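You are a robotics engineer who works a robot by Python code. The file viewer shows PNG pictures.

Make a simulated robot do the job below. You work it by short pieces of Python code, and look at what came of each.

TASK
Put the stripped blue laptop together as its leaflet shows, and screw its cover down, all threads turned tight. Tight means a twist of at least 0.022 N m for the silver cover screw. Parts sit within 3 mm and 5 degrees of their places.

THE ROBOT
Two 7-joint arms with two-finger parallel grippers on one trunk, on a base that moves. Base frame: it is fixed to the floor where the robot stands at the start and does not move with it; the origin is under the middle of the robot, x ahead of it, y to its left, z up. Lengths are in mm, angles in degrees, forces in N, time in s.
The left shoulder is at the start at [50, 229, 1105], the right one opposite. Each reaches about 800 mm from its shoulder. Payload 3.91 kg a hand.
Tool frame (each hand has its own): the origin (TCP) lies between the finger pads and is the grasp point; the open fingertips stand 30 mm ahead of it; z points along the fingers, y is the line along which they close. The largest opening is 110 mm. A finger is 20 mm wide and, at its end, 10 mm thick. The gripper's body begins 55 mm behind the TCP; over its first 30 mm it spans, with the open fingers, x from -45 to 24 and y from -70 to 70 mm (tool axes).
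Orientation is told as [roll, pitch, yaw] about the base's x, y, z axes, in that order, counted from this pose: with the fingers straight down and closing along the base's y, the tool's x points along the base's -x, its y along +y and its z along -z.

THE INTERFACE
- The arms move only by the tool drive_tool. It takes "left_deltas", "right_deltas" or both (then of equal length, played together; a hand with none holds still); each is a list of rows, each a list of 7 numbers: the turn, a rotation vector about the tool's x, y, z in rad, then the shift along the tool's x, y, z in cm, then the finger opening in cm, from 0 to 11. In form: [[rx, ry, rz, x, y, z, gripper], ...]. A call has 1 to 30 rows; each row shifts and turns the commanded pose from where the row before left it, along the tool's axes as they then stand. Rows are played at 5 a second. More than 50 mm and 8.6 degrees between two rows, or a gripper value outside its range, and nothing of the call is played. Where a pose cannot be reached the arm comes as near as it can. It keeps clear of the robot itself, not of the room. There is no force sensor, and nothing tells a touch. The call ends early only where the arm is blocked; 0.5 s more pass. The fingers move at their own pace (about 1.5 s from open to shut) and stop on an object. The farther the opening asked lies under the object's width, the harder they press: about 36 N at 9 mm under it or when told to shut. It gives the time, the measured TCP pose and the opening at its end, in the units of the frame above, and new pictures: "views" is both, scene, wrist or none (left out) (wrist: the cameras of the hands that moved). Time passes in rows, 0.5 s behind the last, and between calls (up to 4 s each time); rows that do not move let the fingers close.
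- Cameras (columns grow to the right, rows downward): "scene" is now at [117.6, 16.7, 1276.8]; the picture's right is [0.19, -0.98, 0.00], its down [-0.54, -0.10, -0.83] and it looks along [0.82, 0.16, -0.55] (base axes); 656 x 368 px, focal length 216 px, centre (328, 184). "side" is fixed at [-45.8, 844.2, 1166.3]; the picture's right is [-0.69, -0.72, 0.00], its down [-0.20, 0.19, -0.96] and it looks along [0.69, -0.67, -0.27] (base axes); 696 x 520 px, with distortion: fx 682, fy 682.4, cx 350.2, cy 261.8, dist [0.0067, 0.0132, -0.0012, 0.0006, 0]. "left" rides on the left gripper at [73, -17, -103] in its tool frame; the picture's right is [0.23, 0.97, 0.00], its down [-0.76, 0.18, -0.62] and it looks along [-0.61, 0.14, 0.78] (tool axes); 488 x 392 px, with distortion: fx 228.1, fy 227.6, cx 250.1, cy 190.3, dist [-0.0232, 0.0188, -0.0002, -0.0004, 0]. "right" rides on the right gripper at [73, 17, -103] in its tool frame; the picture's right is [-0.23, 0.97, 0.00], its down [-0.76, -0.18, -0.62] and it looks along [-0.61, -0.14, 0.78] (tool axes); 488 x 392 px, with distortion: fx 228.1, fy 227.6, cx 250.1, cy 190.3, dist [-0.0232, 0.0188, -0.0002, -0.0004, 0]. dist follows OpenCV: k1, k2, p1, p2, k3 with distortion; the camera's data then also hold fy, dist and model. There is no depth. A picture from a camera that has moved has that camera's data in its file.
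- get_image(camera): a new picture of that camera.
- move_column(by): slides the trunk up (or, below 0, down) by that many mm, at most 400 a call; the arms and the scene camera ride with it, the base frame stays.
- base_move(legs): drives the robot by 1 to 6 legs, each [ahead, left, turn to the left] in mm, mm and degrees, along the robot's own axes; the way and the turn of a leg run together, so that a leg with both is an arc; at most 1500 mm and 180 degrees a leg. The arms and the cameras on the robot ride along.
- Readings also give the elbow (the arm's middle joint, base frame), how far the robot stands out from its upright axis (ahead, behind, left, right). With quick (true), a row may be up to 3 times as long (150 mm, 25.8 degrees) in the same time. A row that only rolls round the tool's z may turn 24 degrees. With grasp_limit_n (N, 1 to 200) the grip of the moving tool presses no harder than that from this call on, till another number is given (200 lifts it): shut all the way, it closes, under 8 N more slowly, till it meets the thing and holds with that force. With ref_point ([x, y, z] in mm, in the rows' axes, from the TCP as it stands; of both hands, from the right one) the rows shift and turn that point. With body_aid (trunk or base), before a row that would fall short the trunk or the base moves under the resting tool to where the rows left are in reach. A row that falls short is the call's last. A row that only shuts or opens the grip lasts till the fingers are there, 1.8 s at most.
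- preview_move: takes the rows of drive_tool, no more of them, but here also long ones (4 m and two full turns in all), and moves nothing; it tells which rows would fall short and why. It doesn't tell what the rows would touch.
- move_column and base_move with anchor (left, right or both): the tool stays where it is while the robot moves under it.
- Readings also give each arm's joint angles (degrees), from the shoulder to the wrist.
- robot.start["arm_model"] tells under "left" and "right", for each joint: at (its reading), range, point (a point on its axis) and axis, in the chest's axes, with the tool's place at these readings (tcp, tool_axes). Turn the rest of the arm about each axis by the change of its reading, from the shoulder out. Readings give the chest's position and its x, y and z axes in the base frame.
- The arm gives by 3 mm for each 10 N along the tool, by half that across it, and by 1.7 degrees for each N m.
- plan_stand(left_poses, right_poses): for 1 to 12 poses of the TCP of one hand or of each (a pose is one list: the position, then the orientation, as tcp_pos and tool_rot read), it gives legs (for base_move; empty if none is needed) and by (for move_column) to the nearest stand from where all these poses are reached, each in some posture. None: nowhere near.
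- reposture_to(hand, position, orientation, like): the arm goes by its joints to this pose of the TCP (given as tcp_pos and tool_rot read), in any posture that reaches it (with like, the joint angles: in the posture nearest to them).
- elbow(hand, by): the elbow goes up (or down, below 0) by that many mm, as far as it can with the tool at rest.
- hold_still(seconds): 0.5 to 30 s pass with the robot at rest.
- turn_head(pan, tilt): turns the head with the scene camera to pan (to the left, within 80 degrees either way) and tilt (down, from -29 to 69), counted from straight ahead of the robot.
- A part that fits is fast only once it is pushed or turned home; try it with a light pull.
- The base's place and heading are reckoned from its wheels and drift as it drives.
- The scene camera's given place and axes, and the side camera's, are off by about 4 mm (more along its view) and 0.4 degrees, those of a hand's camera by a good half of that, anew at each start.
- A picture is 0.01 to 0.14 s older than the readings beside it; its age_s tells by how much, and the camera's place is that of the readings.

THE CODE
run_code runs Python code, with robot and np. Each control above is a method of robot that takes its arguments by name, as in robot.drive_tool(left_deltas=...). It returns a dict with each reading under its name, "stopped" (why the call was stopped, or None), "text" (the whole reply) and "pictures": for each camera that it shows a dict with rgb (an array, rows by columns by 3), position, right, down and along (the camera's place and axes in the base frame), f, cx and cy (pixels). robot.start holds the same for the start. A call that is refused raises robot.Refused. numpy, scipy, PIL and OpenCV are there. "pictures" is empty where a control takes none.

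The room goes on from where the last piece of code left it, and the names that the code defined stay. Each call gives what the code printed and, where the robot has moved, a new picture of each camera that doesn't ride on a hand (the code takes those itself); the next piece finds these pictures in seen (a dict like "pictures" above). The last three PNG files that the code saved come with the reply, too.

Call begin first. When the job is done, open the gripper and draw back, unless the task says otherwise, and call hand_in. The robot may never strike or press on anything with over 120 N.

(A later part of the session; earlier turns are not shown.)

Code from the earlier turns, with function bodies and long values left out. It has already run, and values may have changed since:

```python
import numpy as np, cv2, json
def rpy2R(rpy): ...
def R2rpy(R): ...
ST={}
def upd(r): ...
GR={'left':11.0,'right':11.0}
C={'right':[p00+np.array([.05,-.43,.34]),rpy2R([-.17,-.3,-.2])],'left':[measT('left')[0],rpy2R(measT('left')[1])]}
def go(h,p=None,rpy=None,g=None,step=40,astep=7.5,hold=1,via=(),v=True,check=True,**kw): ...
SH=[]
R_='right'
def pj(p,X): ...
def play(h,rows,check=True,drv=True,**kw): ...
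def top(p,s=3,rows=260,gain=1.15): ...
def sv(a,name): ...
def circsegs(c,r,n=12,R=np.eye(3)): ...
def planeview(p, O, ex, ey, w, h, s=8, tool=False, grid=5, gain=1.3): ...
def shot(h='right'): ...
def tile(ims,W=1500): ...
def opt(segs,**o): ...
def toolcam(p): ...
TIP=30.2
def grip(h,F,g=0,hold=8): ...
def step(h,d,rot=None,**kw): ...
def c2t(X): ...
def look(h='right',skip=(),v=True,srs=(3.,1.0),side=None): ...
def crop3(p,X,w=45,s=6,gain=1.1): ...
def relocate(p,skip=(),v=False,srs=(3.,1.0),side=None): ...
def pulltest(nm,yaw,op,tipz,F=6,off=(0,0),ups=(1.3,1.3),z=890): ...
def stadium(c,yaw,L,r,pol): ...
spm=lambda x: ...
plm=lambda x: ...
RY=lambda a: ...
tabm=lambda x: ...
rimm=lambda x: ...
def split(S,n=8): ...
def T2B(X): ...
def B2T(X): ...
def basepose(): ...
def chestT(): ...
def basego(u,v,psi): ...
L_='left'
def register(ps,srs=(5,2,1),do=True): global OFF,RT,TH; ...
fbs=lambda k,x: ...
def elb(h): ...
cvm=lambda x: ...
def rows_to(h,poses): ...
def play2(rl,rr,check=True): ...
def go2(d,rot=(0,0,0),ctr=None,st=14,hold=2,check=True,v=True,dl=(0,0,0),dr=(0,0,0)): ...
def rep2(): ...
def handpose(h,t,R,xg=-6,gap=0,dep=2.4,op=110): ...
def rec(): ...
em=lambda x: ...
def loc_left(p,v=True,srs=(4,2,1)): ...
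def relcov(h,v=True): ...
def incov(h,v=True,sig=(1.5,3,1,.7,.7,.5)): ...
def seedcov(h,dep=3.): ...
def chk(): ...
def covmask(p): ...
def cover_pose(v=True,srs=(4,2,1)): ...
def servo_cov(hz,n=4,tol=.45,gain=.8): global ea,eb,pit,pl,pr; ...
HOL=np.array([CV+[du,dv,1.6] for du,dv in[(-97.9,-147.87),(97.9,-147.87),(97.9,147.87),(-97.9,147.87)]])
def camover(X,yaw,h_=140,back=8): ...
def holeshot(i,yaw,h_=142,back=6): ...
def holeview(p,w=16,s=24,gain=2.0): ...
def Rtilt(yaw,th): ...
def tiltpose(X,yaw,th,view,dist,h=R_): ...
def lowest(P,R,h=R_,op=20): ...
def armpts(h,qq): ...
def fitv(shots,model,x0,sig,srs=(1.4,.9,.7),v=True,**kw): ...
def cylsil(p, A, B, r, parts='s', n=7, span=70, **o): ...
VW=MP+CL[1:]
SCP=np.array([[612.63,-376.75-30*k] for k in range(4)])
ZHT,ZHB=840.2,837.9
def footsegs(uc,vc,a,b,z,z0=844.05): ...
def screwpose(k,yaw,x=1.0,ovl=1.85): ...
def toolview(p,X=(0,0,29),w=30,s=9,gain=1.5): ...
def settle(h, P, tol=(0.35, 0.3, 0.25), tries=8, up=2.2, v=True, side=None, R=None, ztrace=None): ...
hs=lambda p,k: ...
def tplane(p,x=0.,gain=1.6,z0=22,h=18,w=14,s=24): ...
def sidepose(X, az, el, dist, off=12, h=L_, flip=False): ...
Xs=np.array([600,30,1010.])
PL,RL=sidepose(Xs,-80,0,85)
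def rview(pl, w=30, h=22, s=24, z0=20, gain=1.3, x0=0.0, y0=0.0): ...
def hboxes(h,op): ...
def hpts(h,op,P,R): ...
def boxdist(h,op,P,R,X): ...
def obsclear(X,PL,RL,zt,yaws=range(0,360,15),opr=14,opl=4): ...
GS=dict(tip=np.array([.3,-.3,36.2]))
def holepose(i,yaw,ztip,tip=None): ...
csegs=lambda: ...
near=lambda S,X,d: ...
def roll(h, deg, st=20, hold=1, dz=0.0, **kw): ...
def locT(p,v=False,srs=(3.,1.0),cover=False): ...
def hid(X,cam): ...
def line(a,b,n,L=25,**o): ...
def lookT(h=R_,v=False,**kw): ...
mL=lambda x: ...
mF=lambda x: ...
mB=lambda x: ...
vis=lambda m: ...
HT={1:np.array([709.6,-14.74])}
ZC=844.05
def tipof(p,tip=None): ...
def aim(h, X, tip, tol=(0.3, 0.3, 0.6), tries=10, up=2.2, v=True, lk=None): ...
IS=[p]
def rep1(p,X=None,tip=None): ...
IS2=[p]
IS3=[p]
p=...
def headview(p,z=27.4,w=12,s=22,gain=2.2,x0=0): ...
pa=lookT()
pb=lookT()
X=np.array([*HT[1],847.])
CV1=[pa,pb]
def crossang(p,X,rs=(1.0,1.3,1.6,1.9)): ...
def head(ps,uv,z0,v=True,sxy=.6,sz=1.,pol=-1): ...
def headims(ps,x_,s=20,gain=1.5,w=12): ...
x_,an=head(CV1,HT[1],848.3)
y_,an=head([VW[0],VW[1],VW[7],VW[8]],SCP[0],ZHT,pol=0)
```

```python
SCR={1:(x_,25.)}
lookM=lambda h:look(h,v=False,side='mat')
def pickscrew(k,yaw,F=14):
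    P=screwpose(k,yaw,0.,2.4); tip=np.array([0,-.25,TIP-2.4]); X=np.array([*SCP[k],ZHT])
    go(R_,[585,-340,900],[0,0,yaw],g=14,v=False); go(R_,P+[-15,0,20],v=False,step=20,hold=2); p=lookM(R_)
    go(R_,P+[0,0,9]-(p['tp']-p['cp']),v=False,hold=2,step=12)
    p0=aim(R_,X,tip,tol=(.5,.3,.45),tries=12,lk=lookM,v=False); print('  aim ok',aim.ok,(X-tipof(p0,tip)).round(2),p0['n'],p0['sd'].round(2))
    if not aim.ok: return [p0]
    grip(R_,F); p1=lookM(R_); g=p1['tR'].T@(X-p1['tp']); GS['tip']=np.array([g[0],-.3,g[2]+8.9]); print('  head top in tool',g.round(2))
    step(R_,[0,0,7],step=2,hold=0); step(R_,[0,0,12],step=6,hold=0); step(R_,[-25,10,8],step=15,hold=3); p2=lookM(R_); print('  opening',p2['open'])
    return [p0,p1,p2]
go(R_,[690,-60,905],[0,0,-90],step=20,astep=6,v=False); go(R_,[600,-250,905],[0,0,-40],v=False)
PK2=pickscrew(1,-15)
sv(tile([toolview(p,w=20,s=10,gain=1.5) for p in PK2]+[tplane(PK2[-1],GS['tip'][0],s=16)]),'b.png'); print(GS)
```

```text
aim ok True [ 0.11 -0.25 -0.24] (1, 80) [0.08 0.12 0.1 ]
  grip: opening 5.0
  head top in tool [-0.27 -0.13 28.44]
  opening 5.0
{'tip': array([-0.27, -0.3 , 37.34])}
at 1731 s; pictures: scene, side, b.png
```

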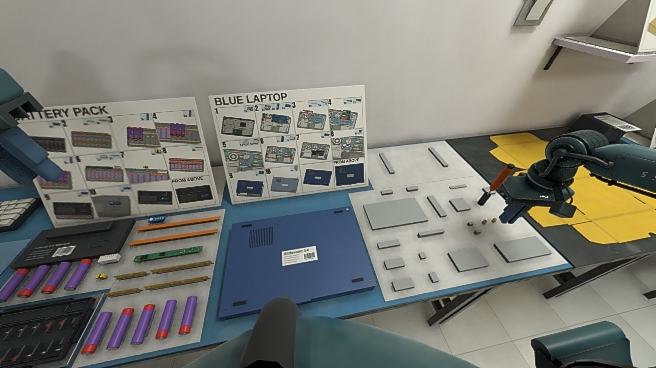

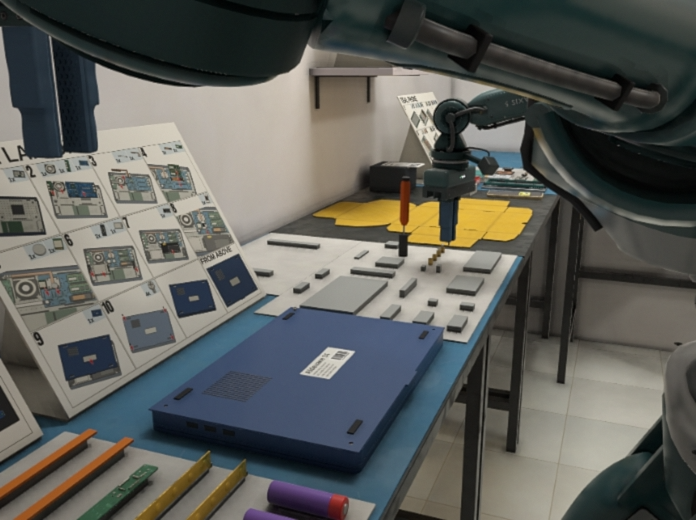

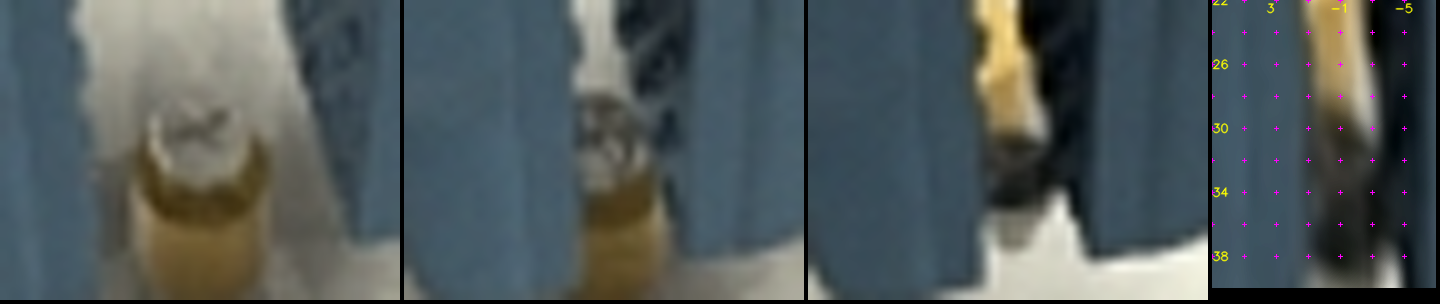

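```python
step(R_,[-8,12,-14],step=10,hold=3); pa=lookM(R_); upd(robot.hold_still(seconds=2)); pb=lookM(R_); print(pa['open'],pb['open'],pb['tp'])
sv(tile([toolview(p,w=16,s=12,gain=1.6) for p in (SH[[i for i,s in enumerate(SH) if s is IS[0]][0]],PK2[2],pa,pb)]+[tplane(pb,0,s=18,h=26,gain=2),headview(pb,28.4,w=16,gain=2.5,x0=2)]),'b.png')
```

```text
5.0 5.0 [ 578.56 -384.15  880.33]
at 1734 s; pictures: scene, side, b.png
```

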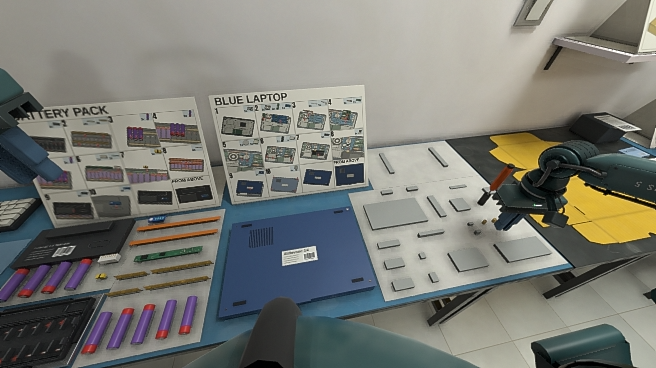

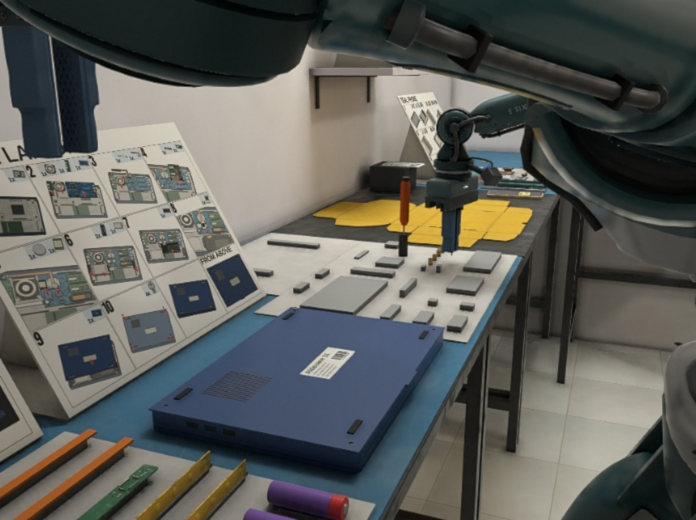

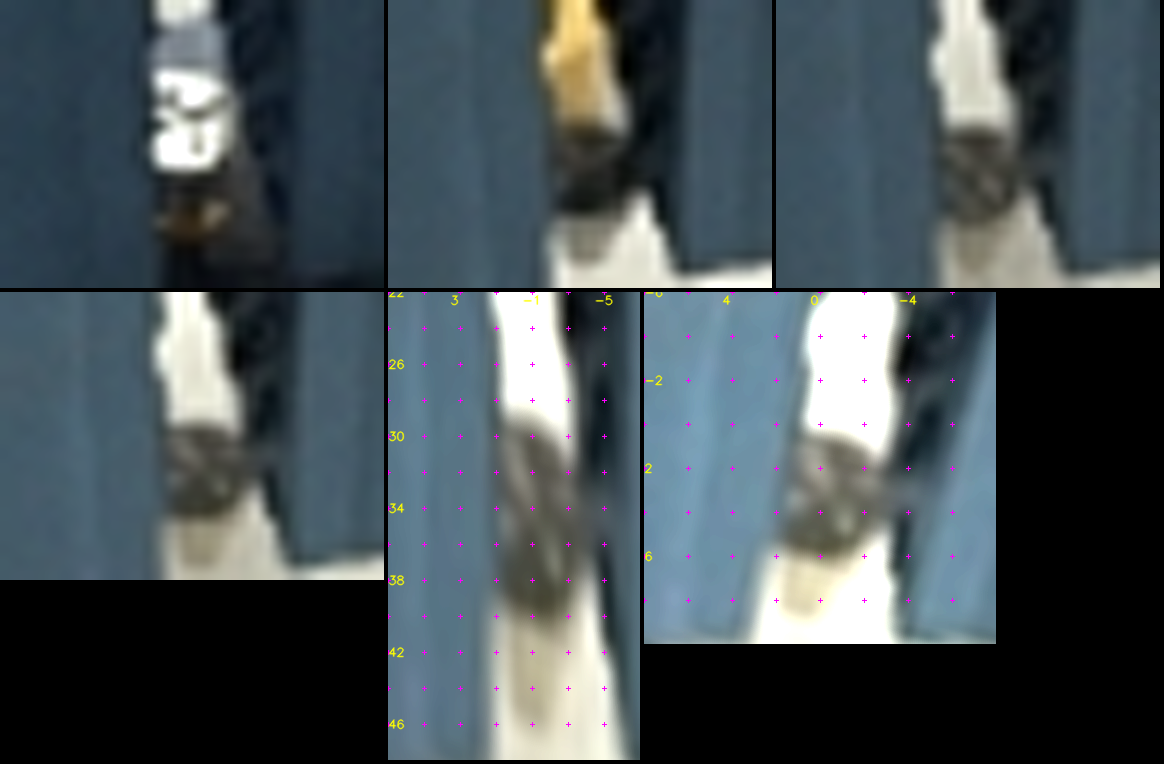

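```python
def left_in():
    go(L_,[630,400,1090],[0,0,0],g=20,v=False); go(L_,PL+[-10,130,30],RL,step=30,v=False); go(L_,PL,RL,step=25,hold=3,v=False); print('left elbow',elb(L_))
def left_out(park=True):
    go(L_,PL+[-10,130,30],RL,step=30,v=False)
    if park: go(L_,[630,400,1090],[0,0,0],step=30,v=False); go(L_,[640,450,1140],[0,0,0],v=False); print('left elbow',elb(L_))
def showleft():
    go(R_,Xs+[0,0,55],[0,0,10],step=22,hold=3,v=False,via=[([575,-300,905],None,15)] if C[R_][0][1]<-320 else []); a=shot(L_); a1=rview(a); o=ST['right_opening']
    go(R_,None,[0,0,-80],hold=3,v=False); b=shot(L_); a2=rview(b,gain=1.5); print('opening',o,ST['right_opening']); return [a1,a2]
left_in(); ims=showleft(); pr=shot(R_)
sv(tile(ims+[toolview(pr,w=16,s=12,gain=1.6)]),'b.png')
```

```text
left elbow [506. 462. 977.]
opening 5.0 5.0
at 1749 s; pictures: scene, side, b.png
```

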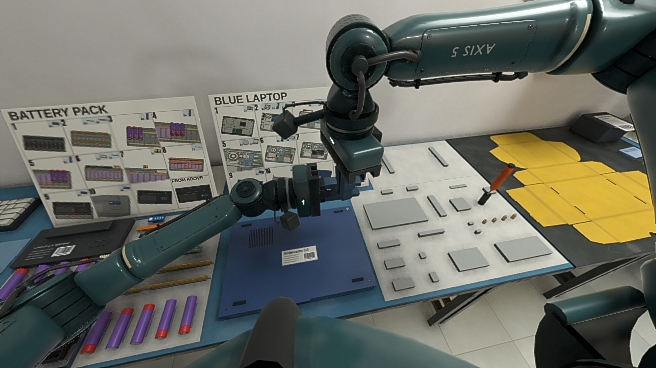

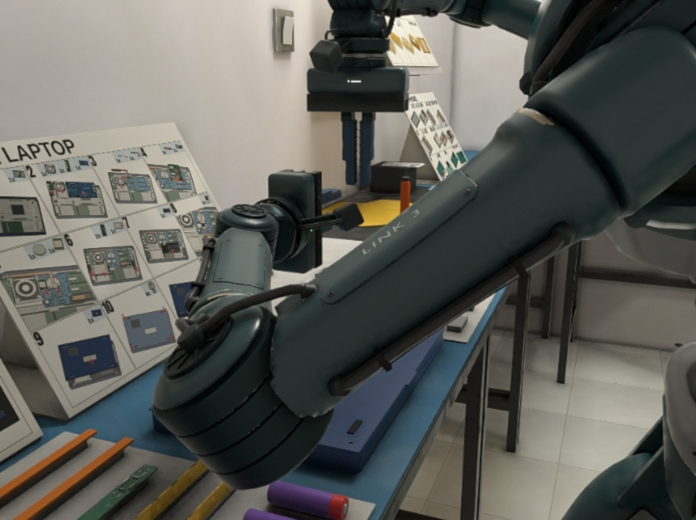

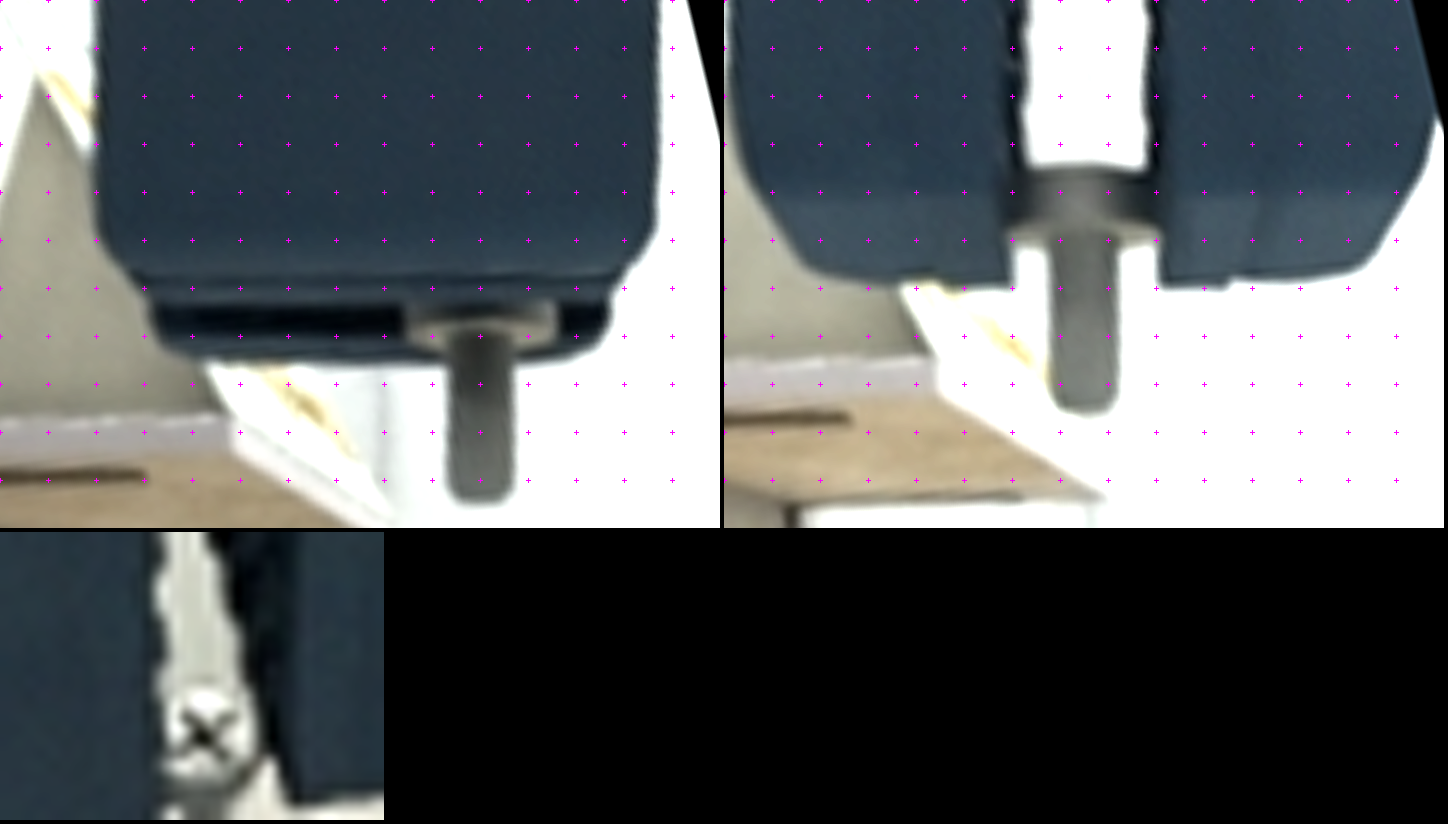

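```python
def headx(p,z,x0,v=True):
    t=toolcam(p); t['mask']=np.full_like(p['mask'],255); t.pop('m1',None)
    m=lambda x,p_:[s for s in circsegs([x[0],-.3,z],x[1],24) if abs(s[2][0])>.8 and s[2][1]<.3]
    x_=fitv([t],m,[x0,2.9],[1,.1],srs=(1.5,.9),v=False,thr=5)
    if v: print('  head x %.2f r %.2f n %d'%(x_[0],x_[1],fitv.n))
    return x_[0]
pn=shot(R_); left_out(False); pm_=shot(R_)
for p in (PK2[2],pa,pb,pr,pn,pm_): headx(p,28.44,3.6)
print(pn['open'],pm_['open'])
sv(tile([headview(p,28.44,w=14,gain=1.5,x0=3,s=20) for p in (PK2[1],PK2[2],pa,pb,pr,pn,pm_)],1200),'b.png')
```

```text
head x 2.78 r 2.94 n 8
  head x 3.02 r 2.95 n 8
  head x 3.26 r 2.93 n 8
  head x 5.05 r 2.88 n 8
  head x 4.82 r 2.74 n 8
  head x 4.06 r 1.63 n 8
5.0 5.0
at 1751 s; pictures: scene, side, b.png
```

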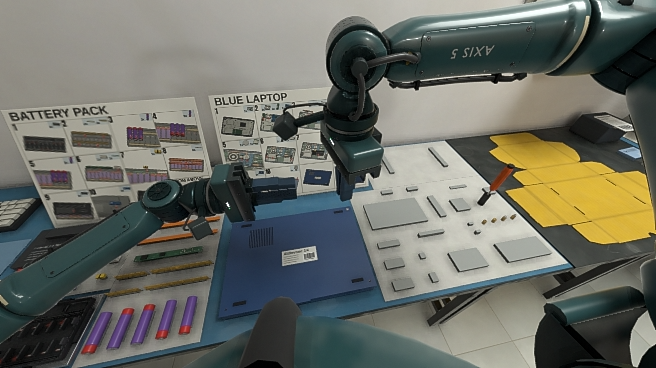

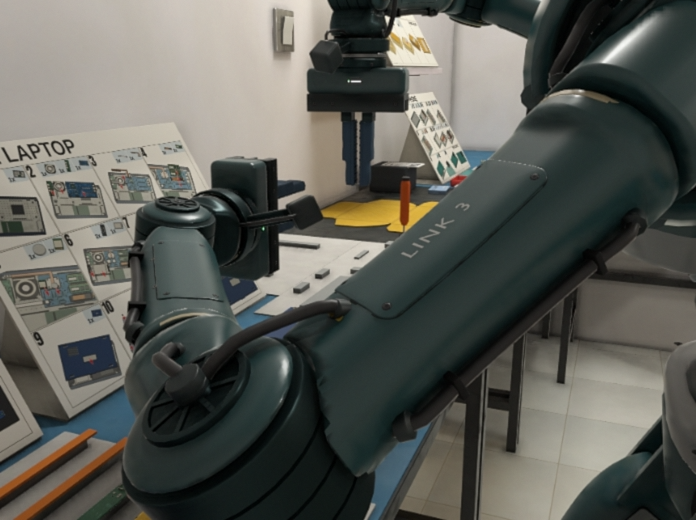

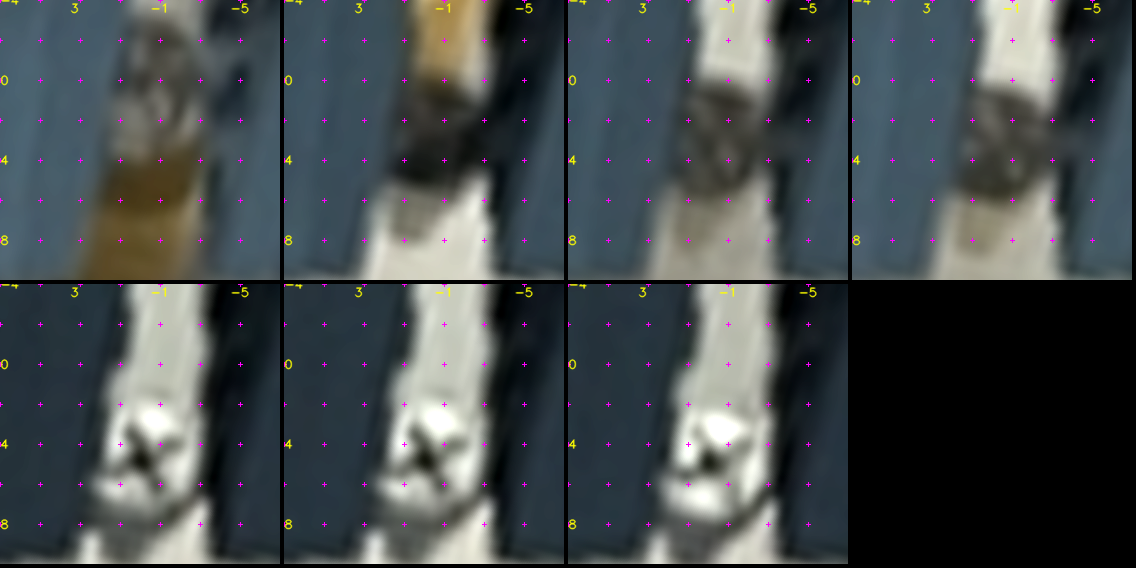

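```python
HT[0]=c2t(HOL[0])[:2]+[.08,.35]; print(HT[0])
GS['tip']=np.array([5.2,-.3,37.3]); R=rpy2R([0,0,-90]); P=np.array([*HT[0],ZC+5])-R@GS['tip']
go(R_,P+[0,0,2],R,step=35,via=[(P+[0,0,30],R,40)],hold=2,grasp_limit_n=9); p=lookT(v=True); rep1(p,HT[0]); headx(p,28.44,5.3)
sv(tile([headview(p,28.44,w=14,gain=1.5,x0=5,s=24),planeview(p,[HT[0][0]+6,HT[0][1]+6,ZC],[0,-1,0],[-1,0,0],12,12,s=28,grid=2,gain=2.2),toolview(p,w=25,s=8)]),'b.png')
```

```text
[513.8  -15.39]
r cmd [514.1 -20.6 888.4] [  0.   0. -90.] err [ 1.2 -0.8 -2.7] [-0.1  0.  -0. ] open 5.3 J [  97   42 -120  137 -105   70    6] t 1752.3
  loc mat [514.93 -21.1  884.62] -prior [ 0.13 -0.   -2.14] [0.02 0.08 0.1 ] sd [0.22 0.38 0.46] n (0, 28) med 0.22
  tip [ 0.77 -0.53] z-ZC 3.26 act-cmd [ 0.83 -0.5  -3.73] read-cmd [ 1.2 -0.8 -2.7] yaw -89.9 op 5.3 (0, 28)
  head x 5.44 r 3.01 n 8
at 1752 s; pictures: scene, side, b.png
```

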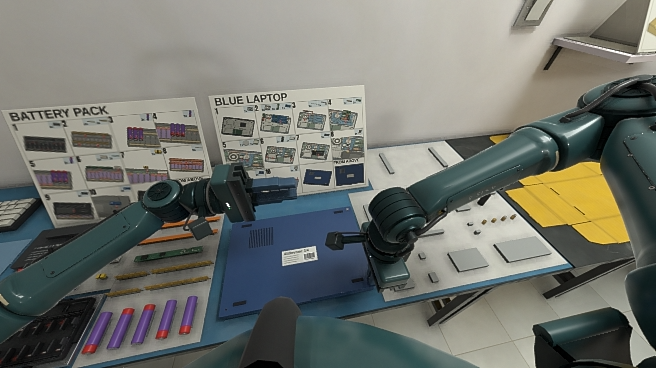

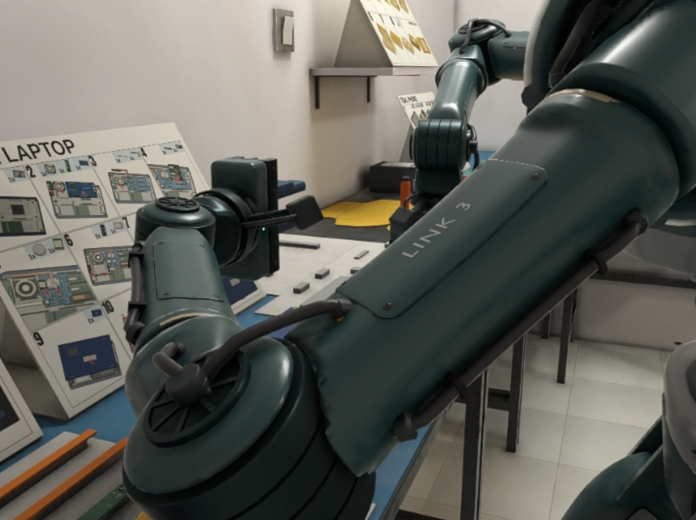

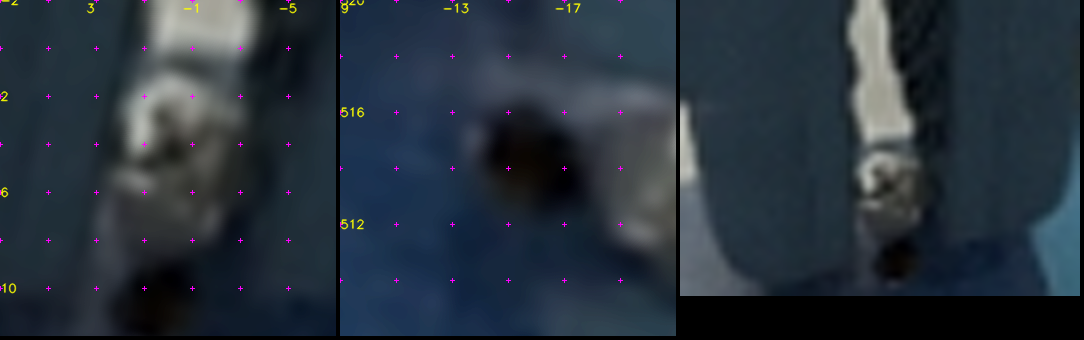

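```python
ph=p
gam=lambda a,g=.55:(255*(a/255.)**g).astype(np.uint8)
sv(tile([gam(toolview(x_,X=(4,0,30),w=14,s=20,gain=1.0)) for x_ in (pm_,ph)]),'b.png'); sv(top(ph),'a.png')
p2=dict(ph); locT(p2,v=True,cover=True); p3=dict(ph); relocate(p3,side='ch',v=True); print(c2t(p3['tp']))
```

```text
loc mat [514.57 -20.67 885.37] -prior [-0.23  0.42 -1.39] [0.07 0.06 0.05] sd [0.11 0.24 0.34] n (0, 71) med 0.42
  loc ch [515.1  -18.92 885.83] -prior [-0.24  0.78 -0.93] [ 0.01  0.02 -0.04] sd [0.14 0.16 0.42] n (2, 43) med 0.16
[514.56 -20.31 885.83]
at 1752 s; pictures: b.png, a.png
```

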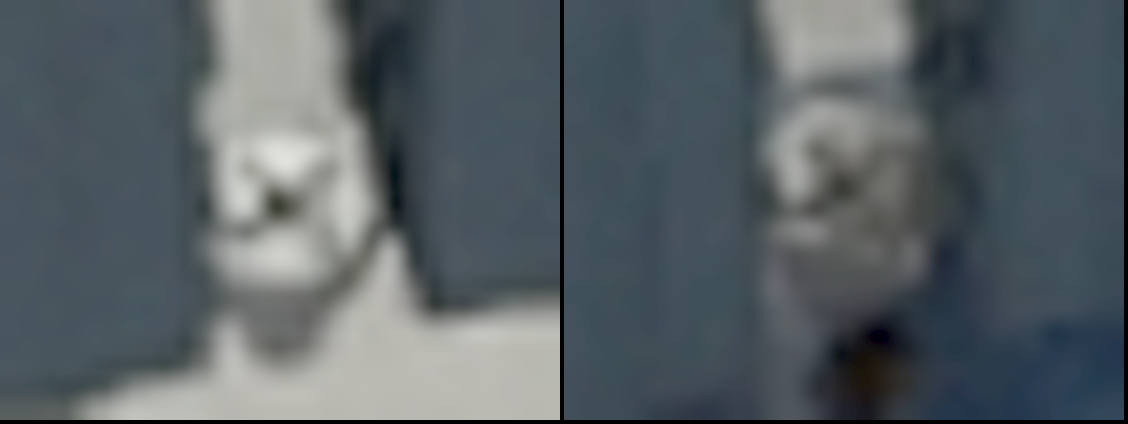

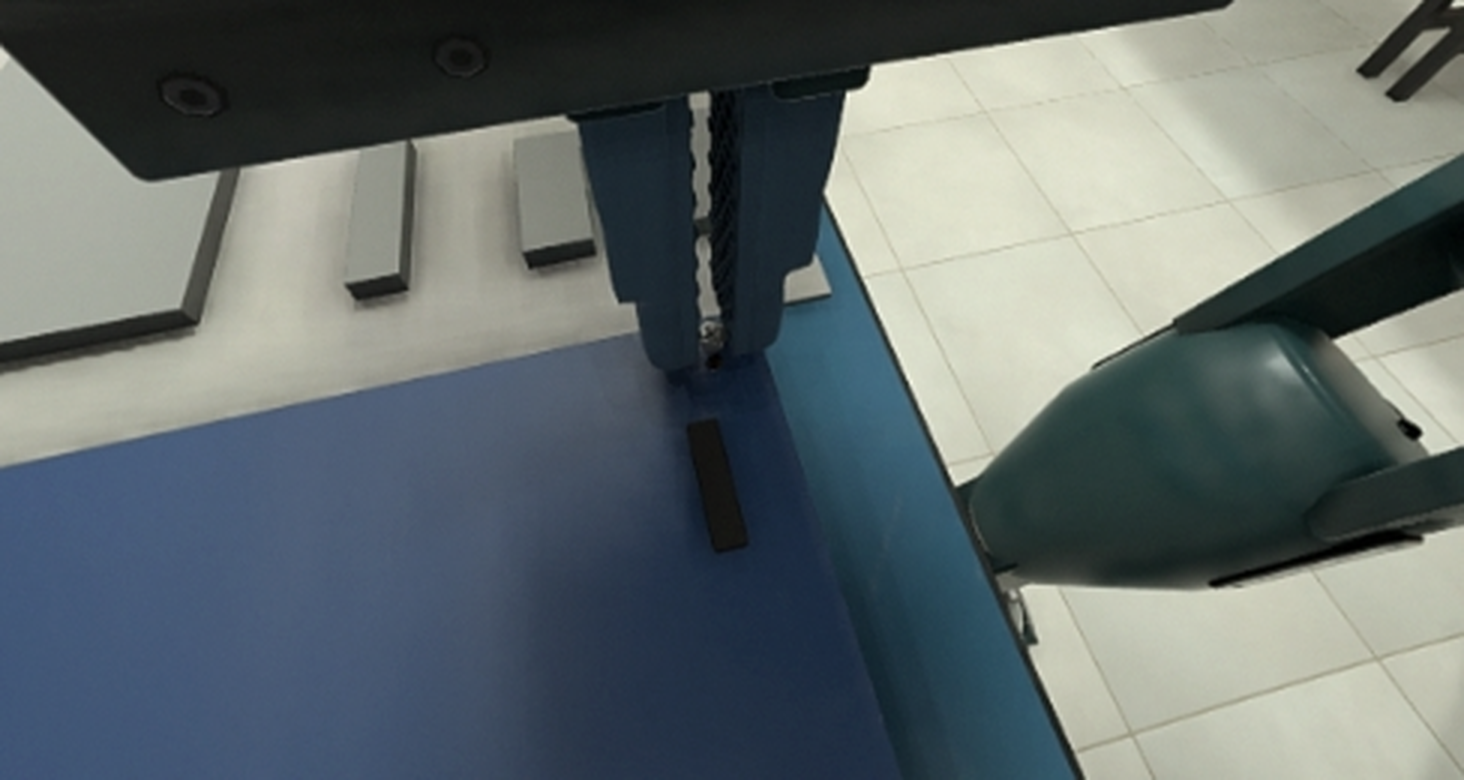

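```python
HT[0]=np.array([513.78,-15.7]); GS['tip']=np.array([3.9,-.3,37.3]); lookC=lambda h=R_:lookT(h,cover=True)
locT(ph,cover=True); e=np.array([*HT[0],ZC+1.4])-tipof(ph); go(R_,C[R_][0]+e,hold=2,v=False); p=lookC(); rep1(p,HT[0]); print(ST['time'])
def hv(p): return gam(headview(p,28.44,w=16,gain=1.0,x0=5,s=26),.6)
sv(tile([hv(ph),hv(p),gam(planeview(p,[HT[0][0]+6,HT[0][1]+6,ZC],[0,-1,0],[-1,0,0],12,12,s=34,grid=2,gain=1))]),'b.png')
```

```text
tip [-0.36  0.55] z-ZC 1.24 act-cmd [ 0.11  0.47 -3.13] read-cmd [ 1.   0.3 -4. ] yaw -89.9 op 5.3 (0, 69)
1752.9
at 1753 s; pictures: scene, side, b.png
```

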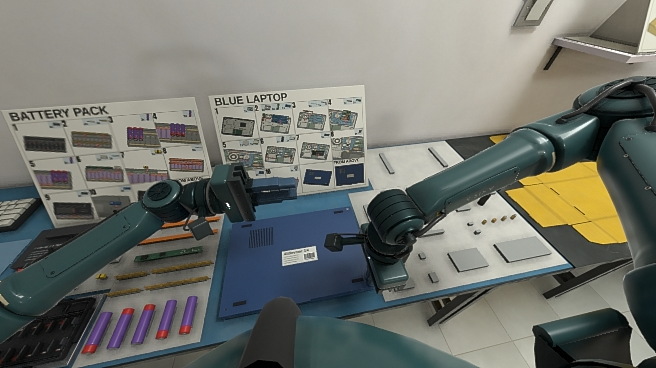

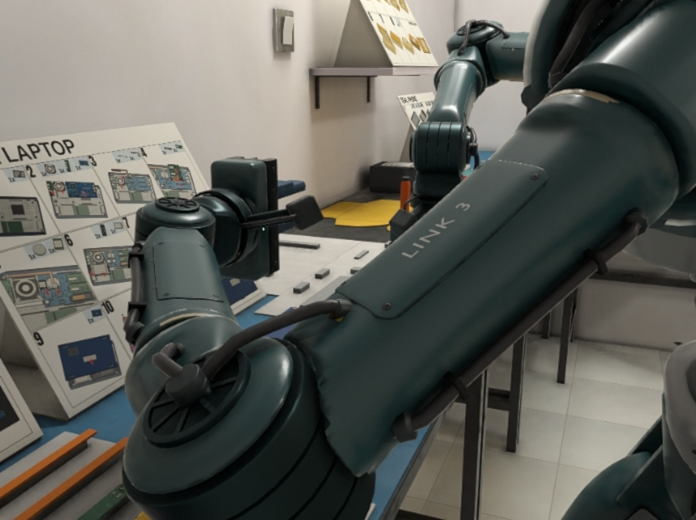

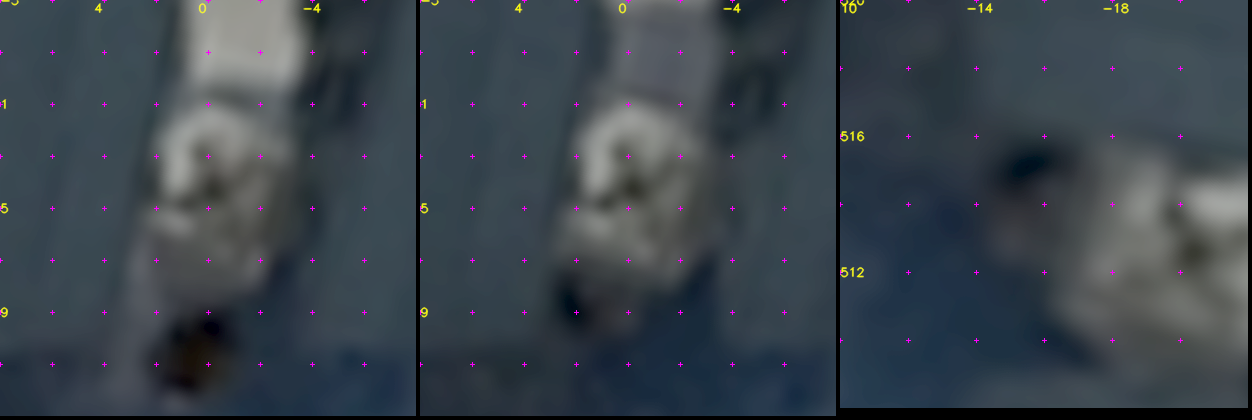

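```python
GS['tip']=np.array([4.0,-.3,37.3])
p=aim(R_,[*HT[0],ZC+1.3],GS['tip'],tol=(.3,.32,.7),tries=7,lk=lookC); IS=[p]; print(aim.ok); rep1(p,HT[0])
sv(tile([hv(p),gam(planeview(p,[HT[0][0]+6,HT[0][1]+6,ZC],[0,-1,0],[-1,0,0],12,12,s=34,grid=2,gain=1))]),'b.png')
```

```text
aim e [ 0.09  0.29 -0.1 ] (0, 66) [0.1  0.25 0.35]
True
  tip [-0.09 -0.29] z-ZC 1.40 act-cmd [-0.    0.15 -3.09] read-cmd [ 0.1  0.6 -3.1] yaw -89.9 op 5.3 (0, 66)
at 1754 s; pictures: scene, side, b.png
```

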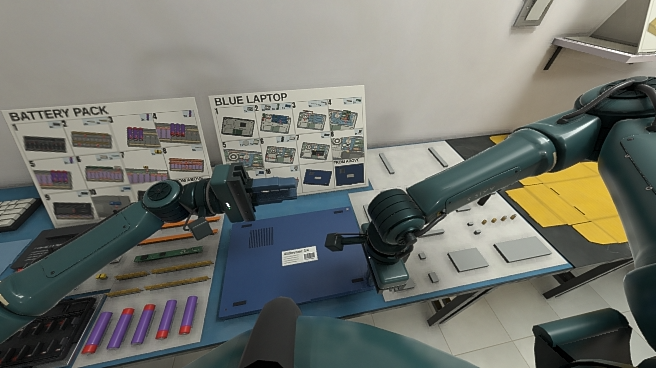

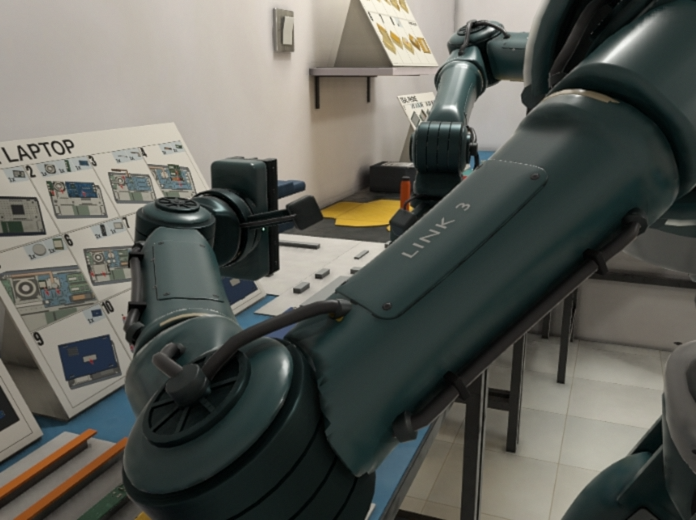

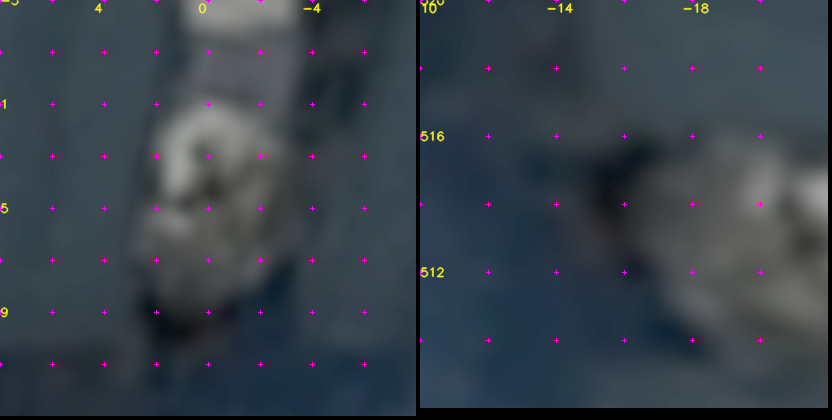

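```python
def sink(i,p,lk,first=(0,0,0),n=7,stop=-4.0):
    S=[p]; b0=(p['tp']-p['cp'])[2]
    for k in range(n):
        step(R_,np.array([0,0,-1.3])+(np.array(first) if k==0 else 0),hold=1); p=lk(R_); S.append(p); rep1(p,HT[i]); z=tipof(p)[2]-ZC
        if (p['tp']-p['cp'])[2]-b0>1.0 or z<stop: break
    return S
IS=sink(0,p,lookC,(0,.3,0))
sv(tile([cv2.resize(hv(p),None,fx=.7,fy=.7) for p in IS]),'b.png')
```

```text
tip [-0.13 -0.23] z-ZC 0.39 act-cmd [-0.04 -0.09 -2.79] read-cmd [ 0.9 -1.6 -2.4] yaw -89.9 op 5.3 (0, 66)
  tip [-0.1  -0.28] z-ZC -0.70 act-cmd [-0.01 -0.13 -2.59] read-cmd [ 0.  -0.2 -2.7] yaw -89.9 op 5.3 (0, 65)
  tip [-0.07 -0.28] z-ZC -1.75 act-cmd [ 0.01 -0.13 -2.34] read-cmd [-0.2 -1.2 -2.5] yaw -89.9 op 5.3 (0, 64)
  tip [-0.04 -0.29] z-ZC -2.77 act-cmd [ 0.04 -0.14 -2.06] read-cmd [-0.1 -1.  -1.3] yaw -89.9 op 5.3 (0, 60)
at 1756 s; pictures: scene, side, b.png
```

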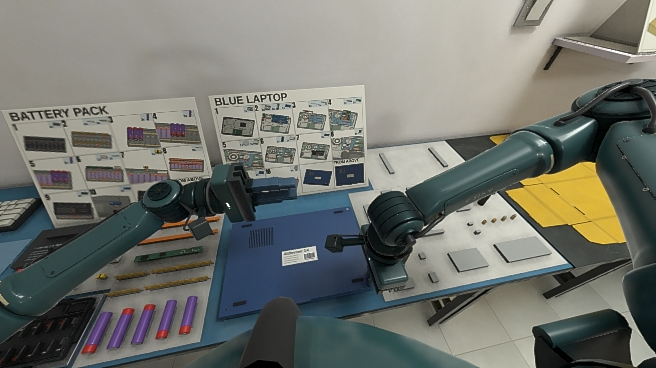

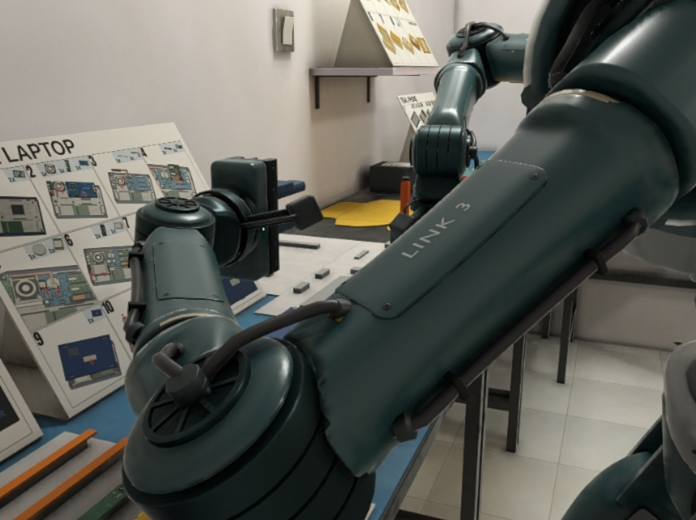

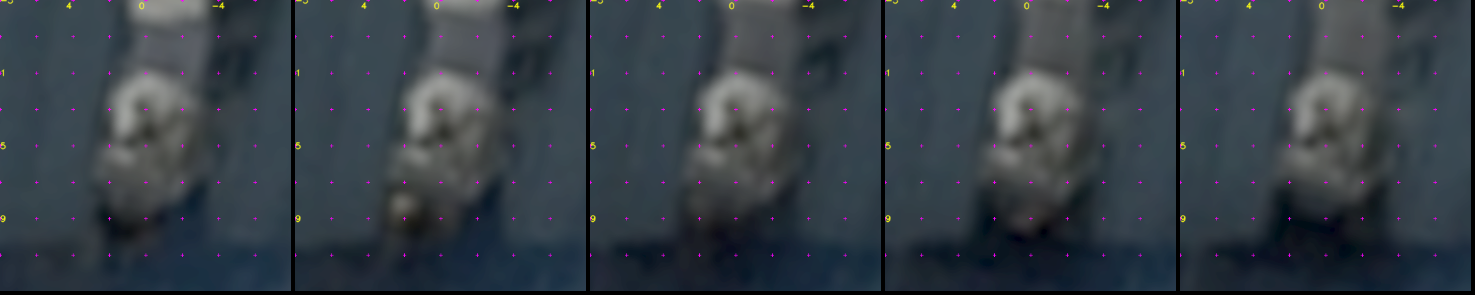

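```python
p=IS[-1]
for k in range(4):
    z0=tipof(p)[2]; step(R_,[0,0,-1.15],hold=1); p=lookC(); IS.append(p); rep1(p,HT[0])
    if z0-tipof(p)[2]<.5 or tipof(p)[2]-ZC<-4.7: break
def letgo():
    step(R_,[0,0,.6],hold=0); GR[R_]=1.6; play(R_,[[0,0,0,0,0,0,GR[R_]]]*4,check=False); step(R_,[0,0,13],step=7,hold=2)
if tipof(p)[2]-ZC<-3.7:
    letgo(); pb=lookC(); x_,an=head([pb],HT[0],848.2,sxy=.5,sz=.3)
    sv(tile([cv2.resize(hv(p),None,fx=.7,fy=.7) for p in IS[-3:]]+headims([pb],x_,gain=2)+[toolview(pb,X=(4,0,42),w=24,s=8,gain=2)]),'b.png')
```

```text
tip [-0.07 -0.59] z-ZC -4.28 act-cmd [ 0.05 -0.28 -2.4 ] read-cmd [ 0.4 -0.7 -2.2] yaw -89.9 op 5.4 (0, 62)
  tip [-0.06 -0.54] z-ZC -5.16 act-cmd [ 0.06 -0.28 -2.13] read-cmd [ 0.5 -0.8 -2.4] yaw -89.9 op 5.4 (0, 60)
  head [513.66 -16.33] top-ZC 4.23 r 2.81 sd [0.09 0.18 0.31 0.06] n 16 cross [(26, np.float64(0.135))]
at 1760 s; pictures: scene, side, b.png
```

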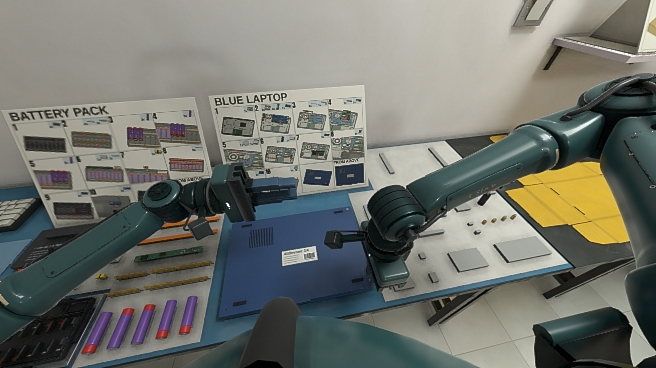

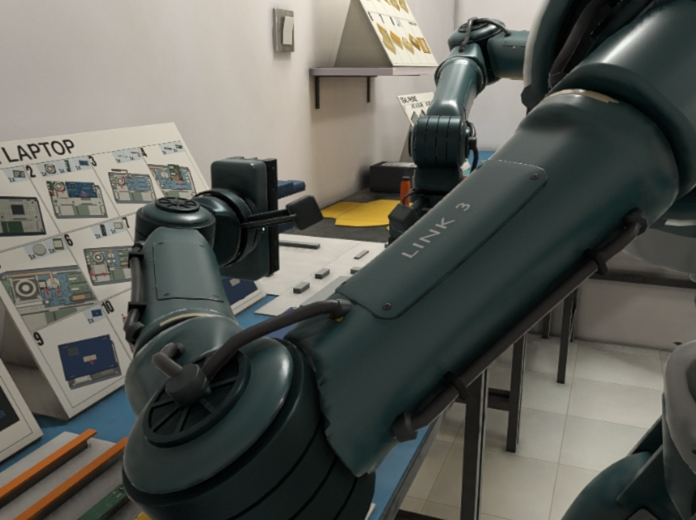

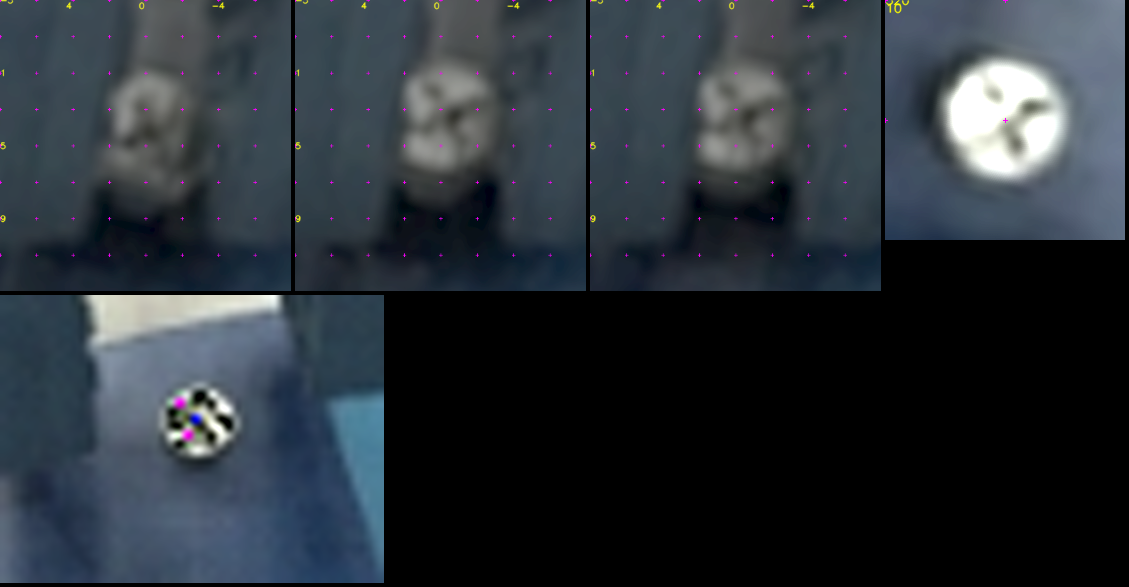

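```python
go(L_,[630,400,1090],[0,0,0],step=30,v=False); go(L_,[640,450,1140],[0,0,0],v=False); print(elb(L_))
RV0=[pb]
for d_ in (-45,-45,-45,180,45,45):
    roll(R_,d_,hold=2); p=lookT(); RV0.append(p); print(round(R2rpy(p['tR'])[2]),p['tp'].round(2),(p['tp']-p['tcp']).round(1),p['sd'].round(2),p['n'],'%.2f'%p['med'])
x_,an=head(RV0,[513.66,-16],848.2); SCR[0]=(x_,None)
sv(tile(headims(RV0,x_,gain=1.8)),'a.png'); sv(tile([top(p,1.5) for p in RV0[1:]]),'b.png')
```

```text
[ 425.  627. 1212.]
-45 [513.93 -19.54 889.37] [0.  0.6 1.1] [0.23 0.62 1.01] (0, 13) 0.14
0 [513.62 -19.31 889.89] [-0.1  0.8  2. ] [0.17 0.14 0.3 ] (0, 72) 0.31
45 [512.99 -19.94 890.  ] [-0.8 -0.3  0.9] [0.11 0.13 0.24] (0, 110) 0.27
-135 [513.93 -19.37 889.16] [-0.2  0.7  2.2] [0.17 0.15 0.27] (0, 67) 0.27
180 [514.63 -19.44 889.87] [-1.2  0.4  1. ] [0.18 0.13 0.29] (0, 50) 0.20
135 [513.5  -19.69 890.53] [-1.2  0.1  1.9] [0.17 0.14 0.34] (0, 50) 0.22
  head [513.65 -15.96] top-ZC 4.72 r 3.04 sd [0.04 0.04 0.08 0.03] n 96 cross [(26, np.float64(0.125)), (24, np.float64(0.083)), (28, np.float64(0.039)), (22, np.float64(0.048)), (25, np.float64(0.098)), (25, np.float64(0.027)), (25, np.float64(0.044))]
at 1772 s; pictures: scene, side, a.png, b.png
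```

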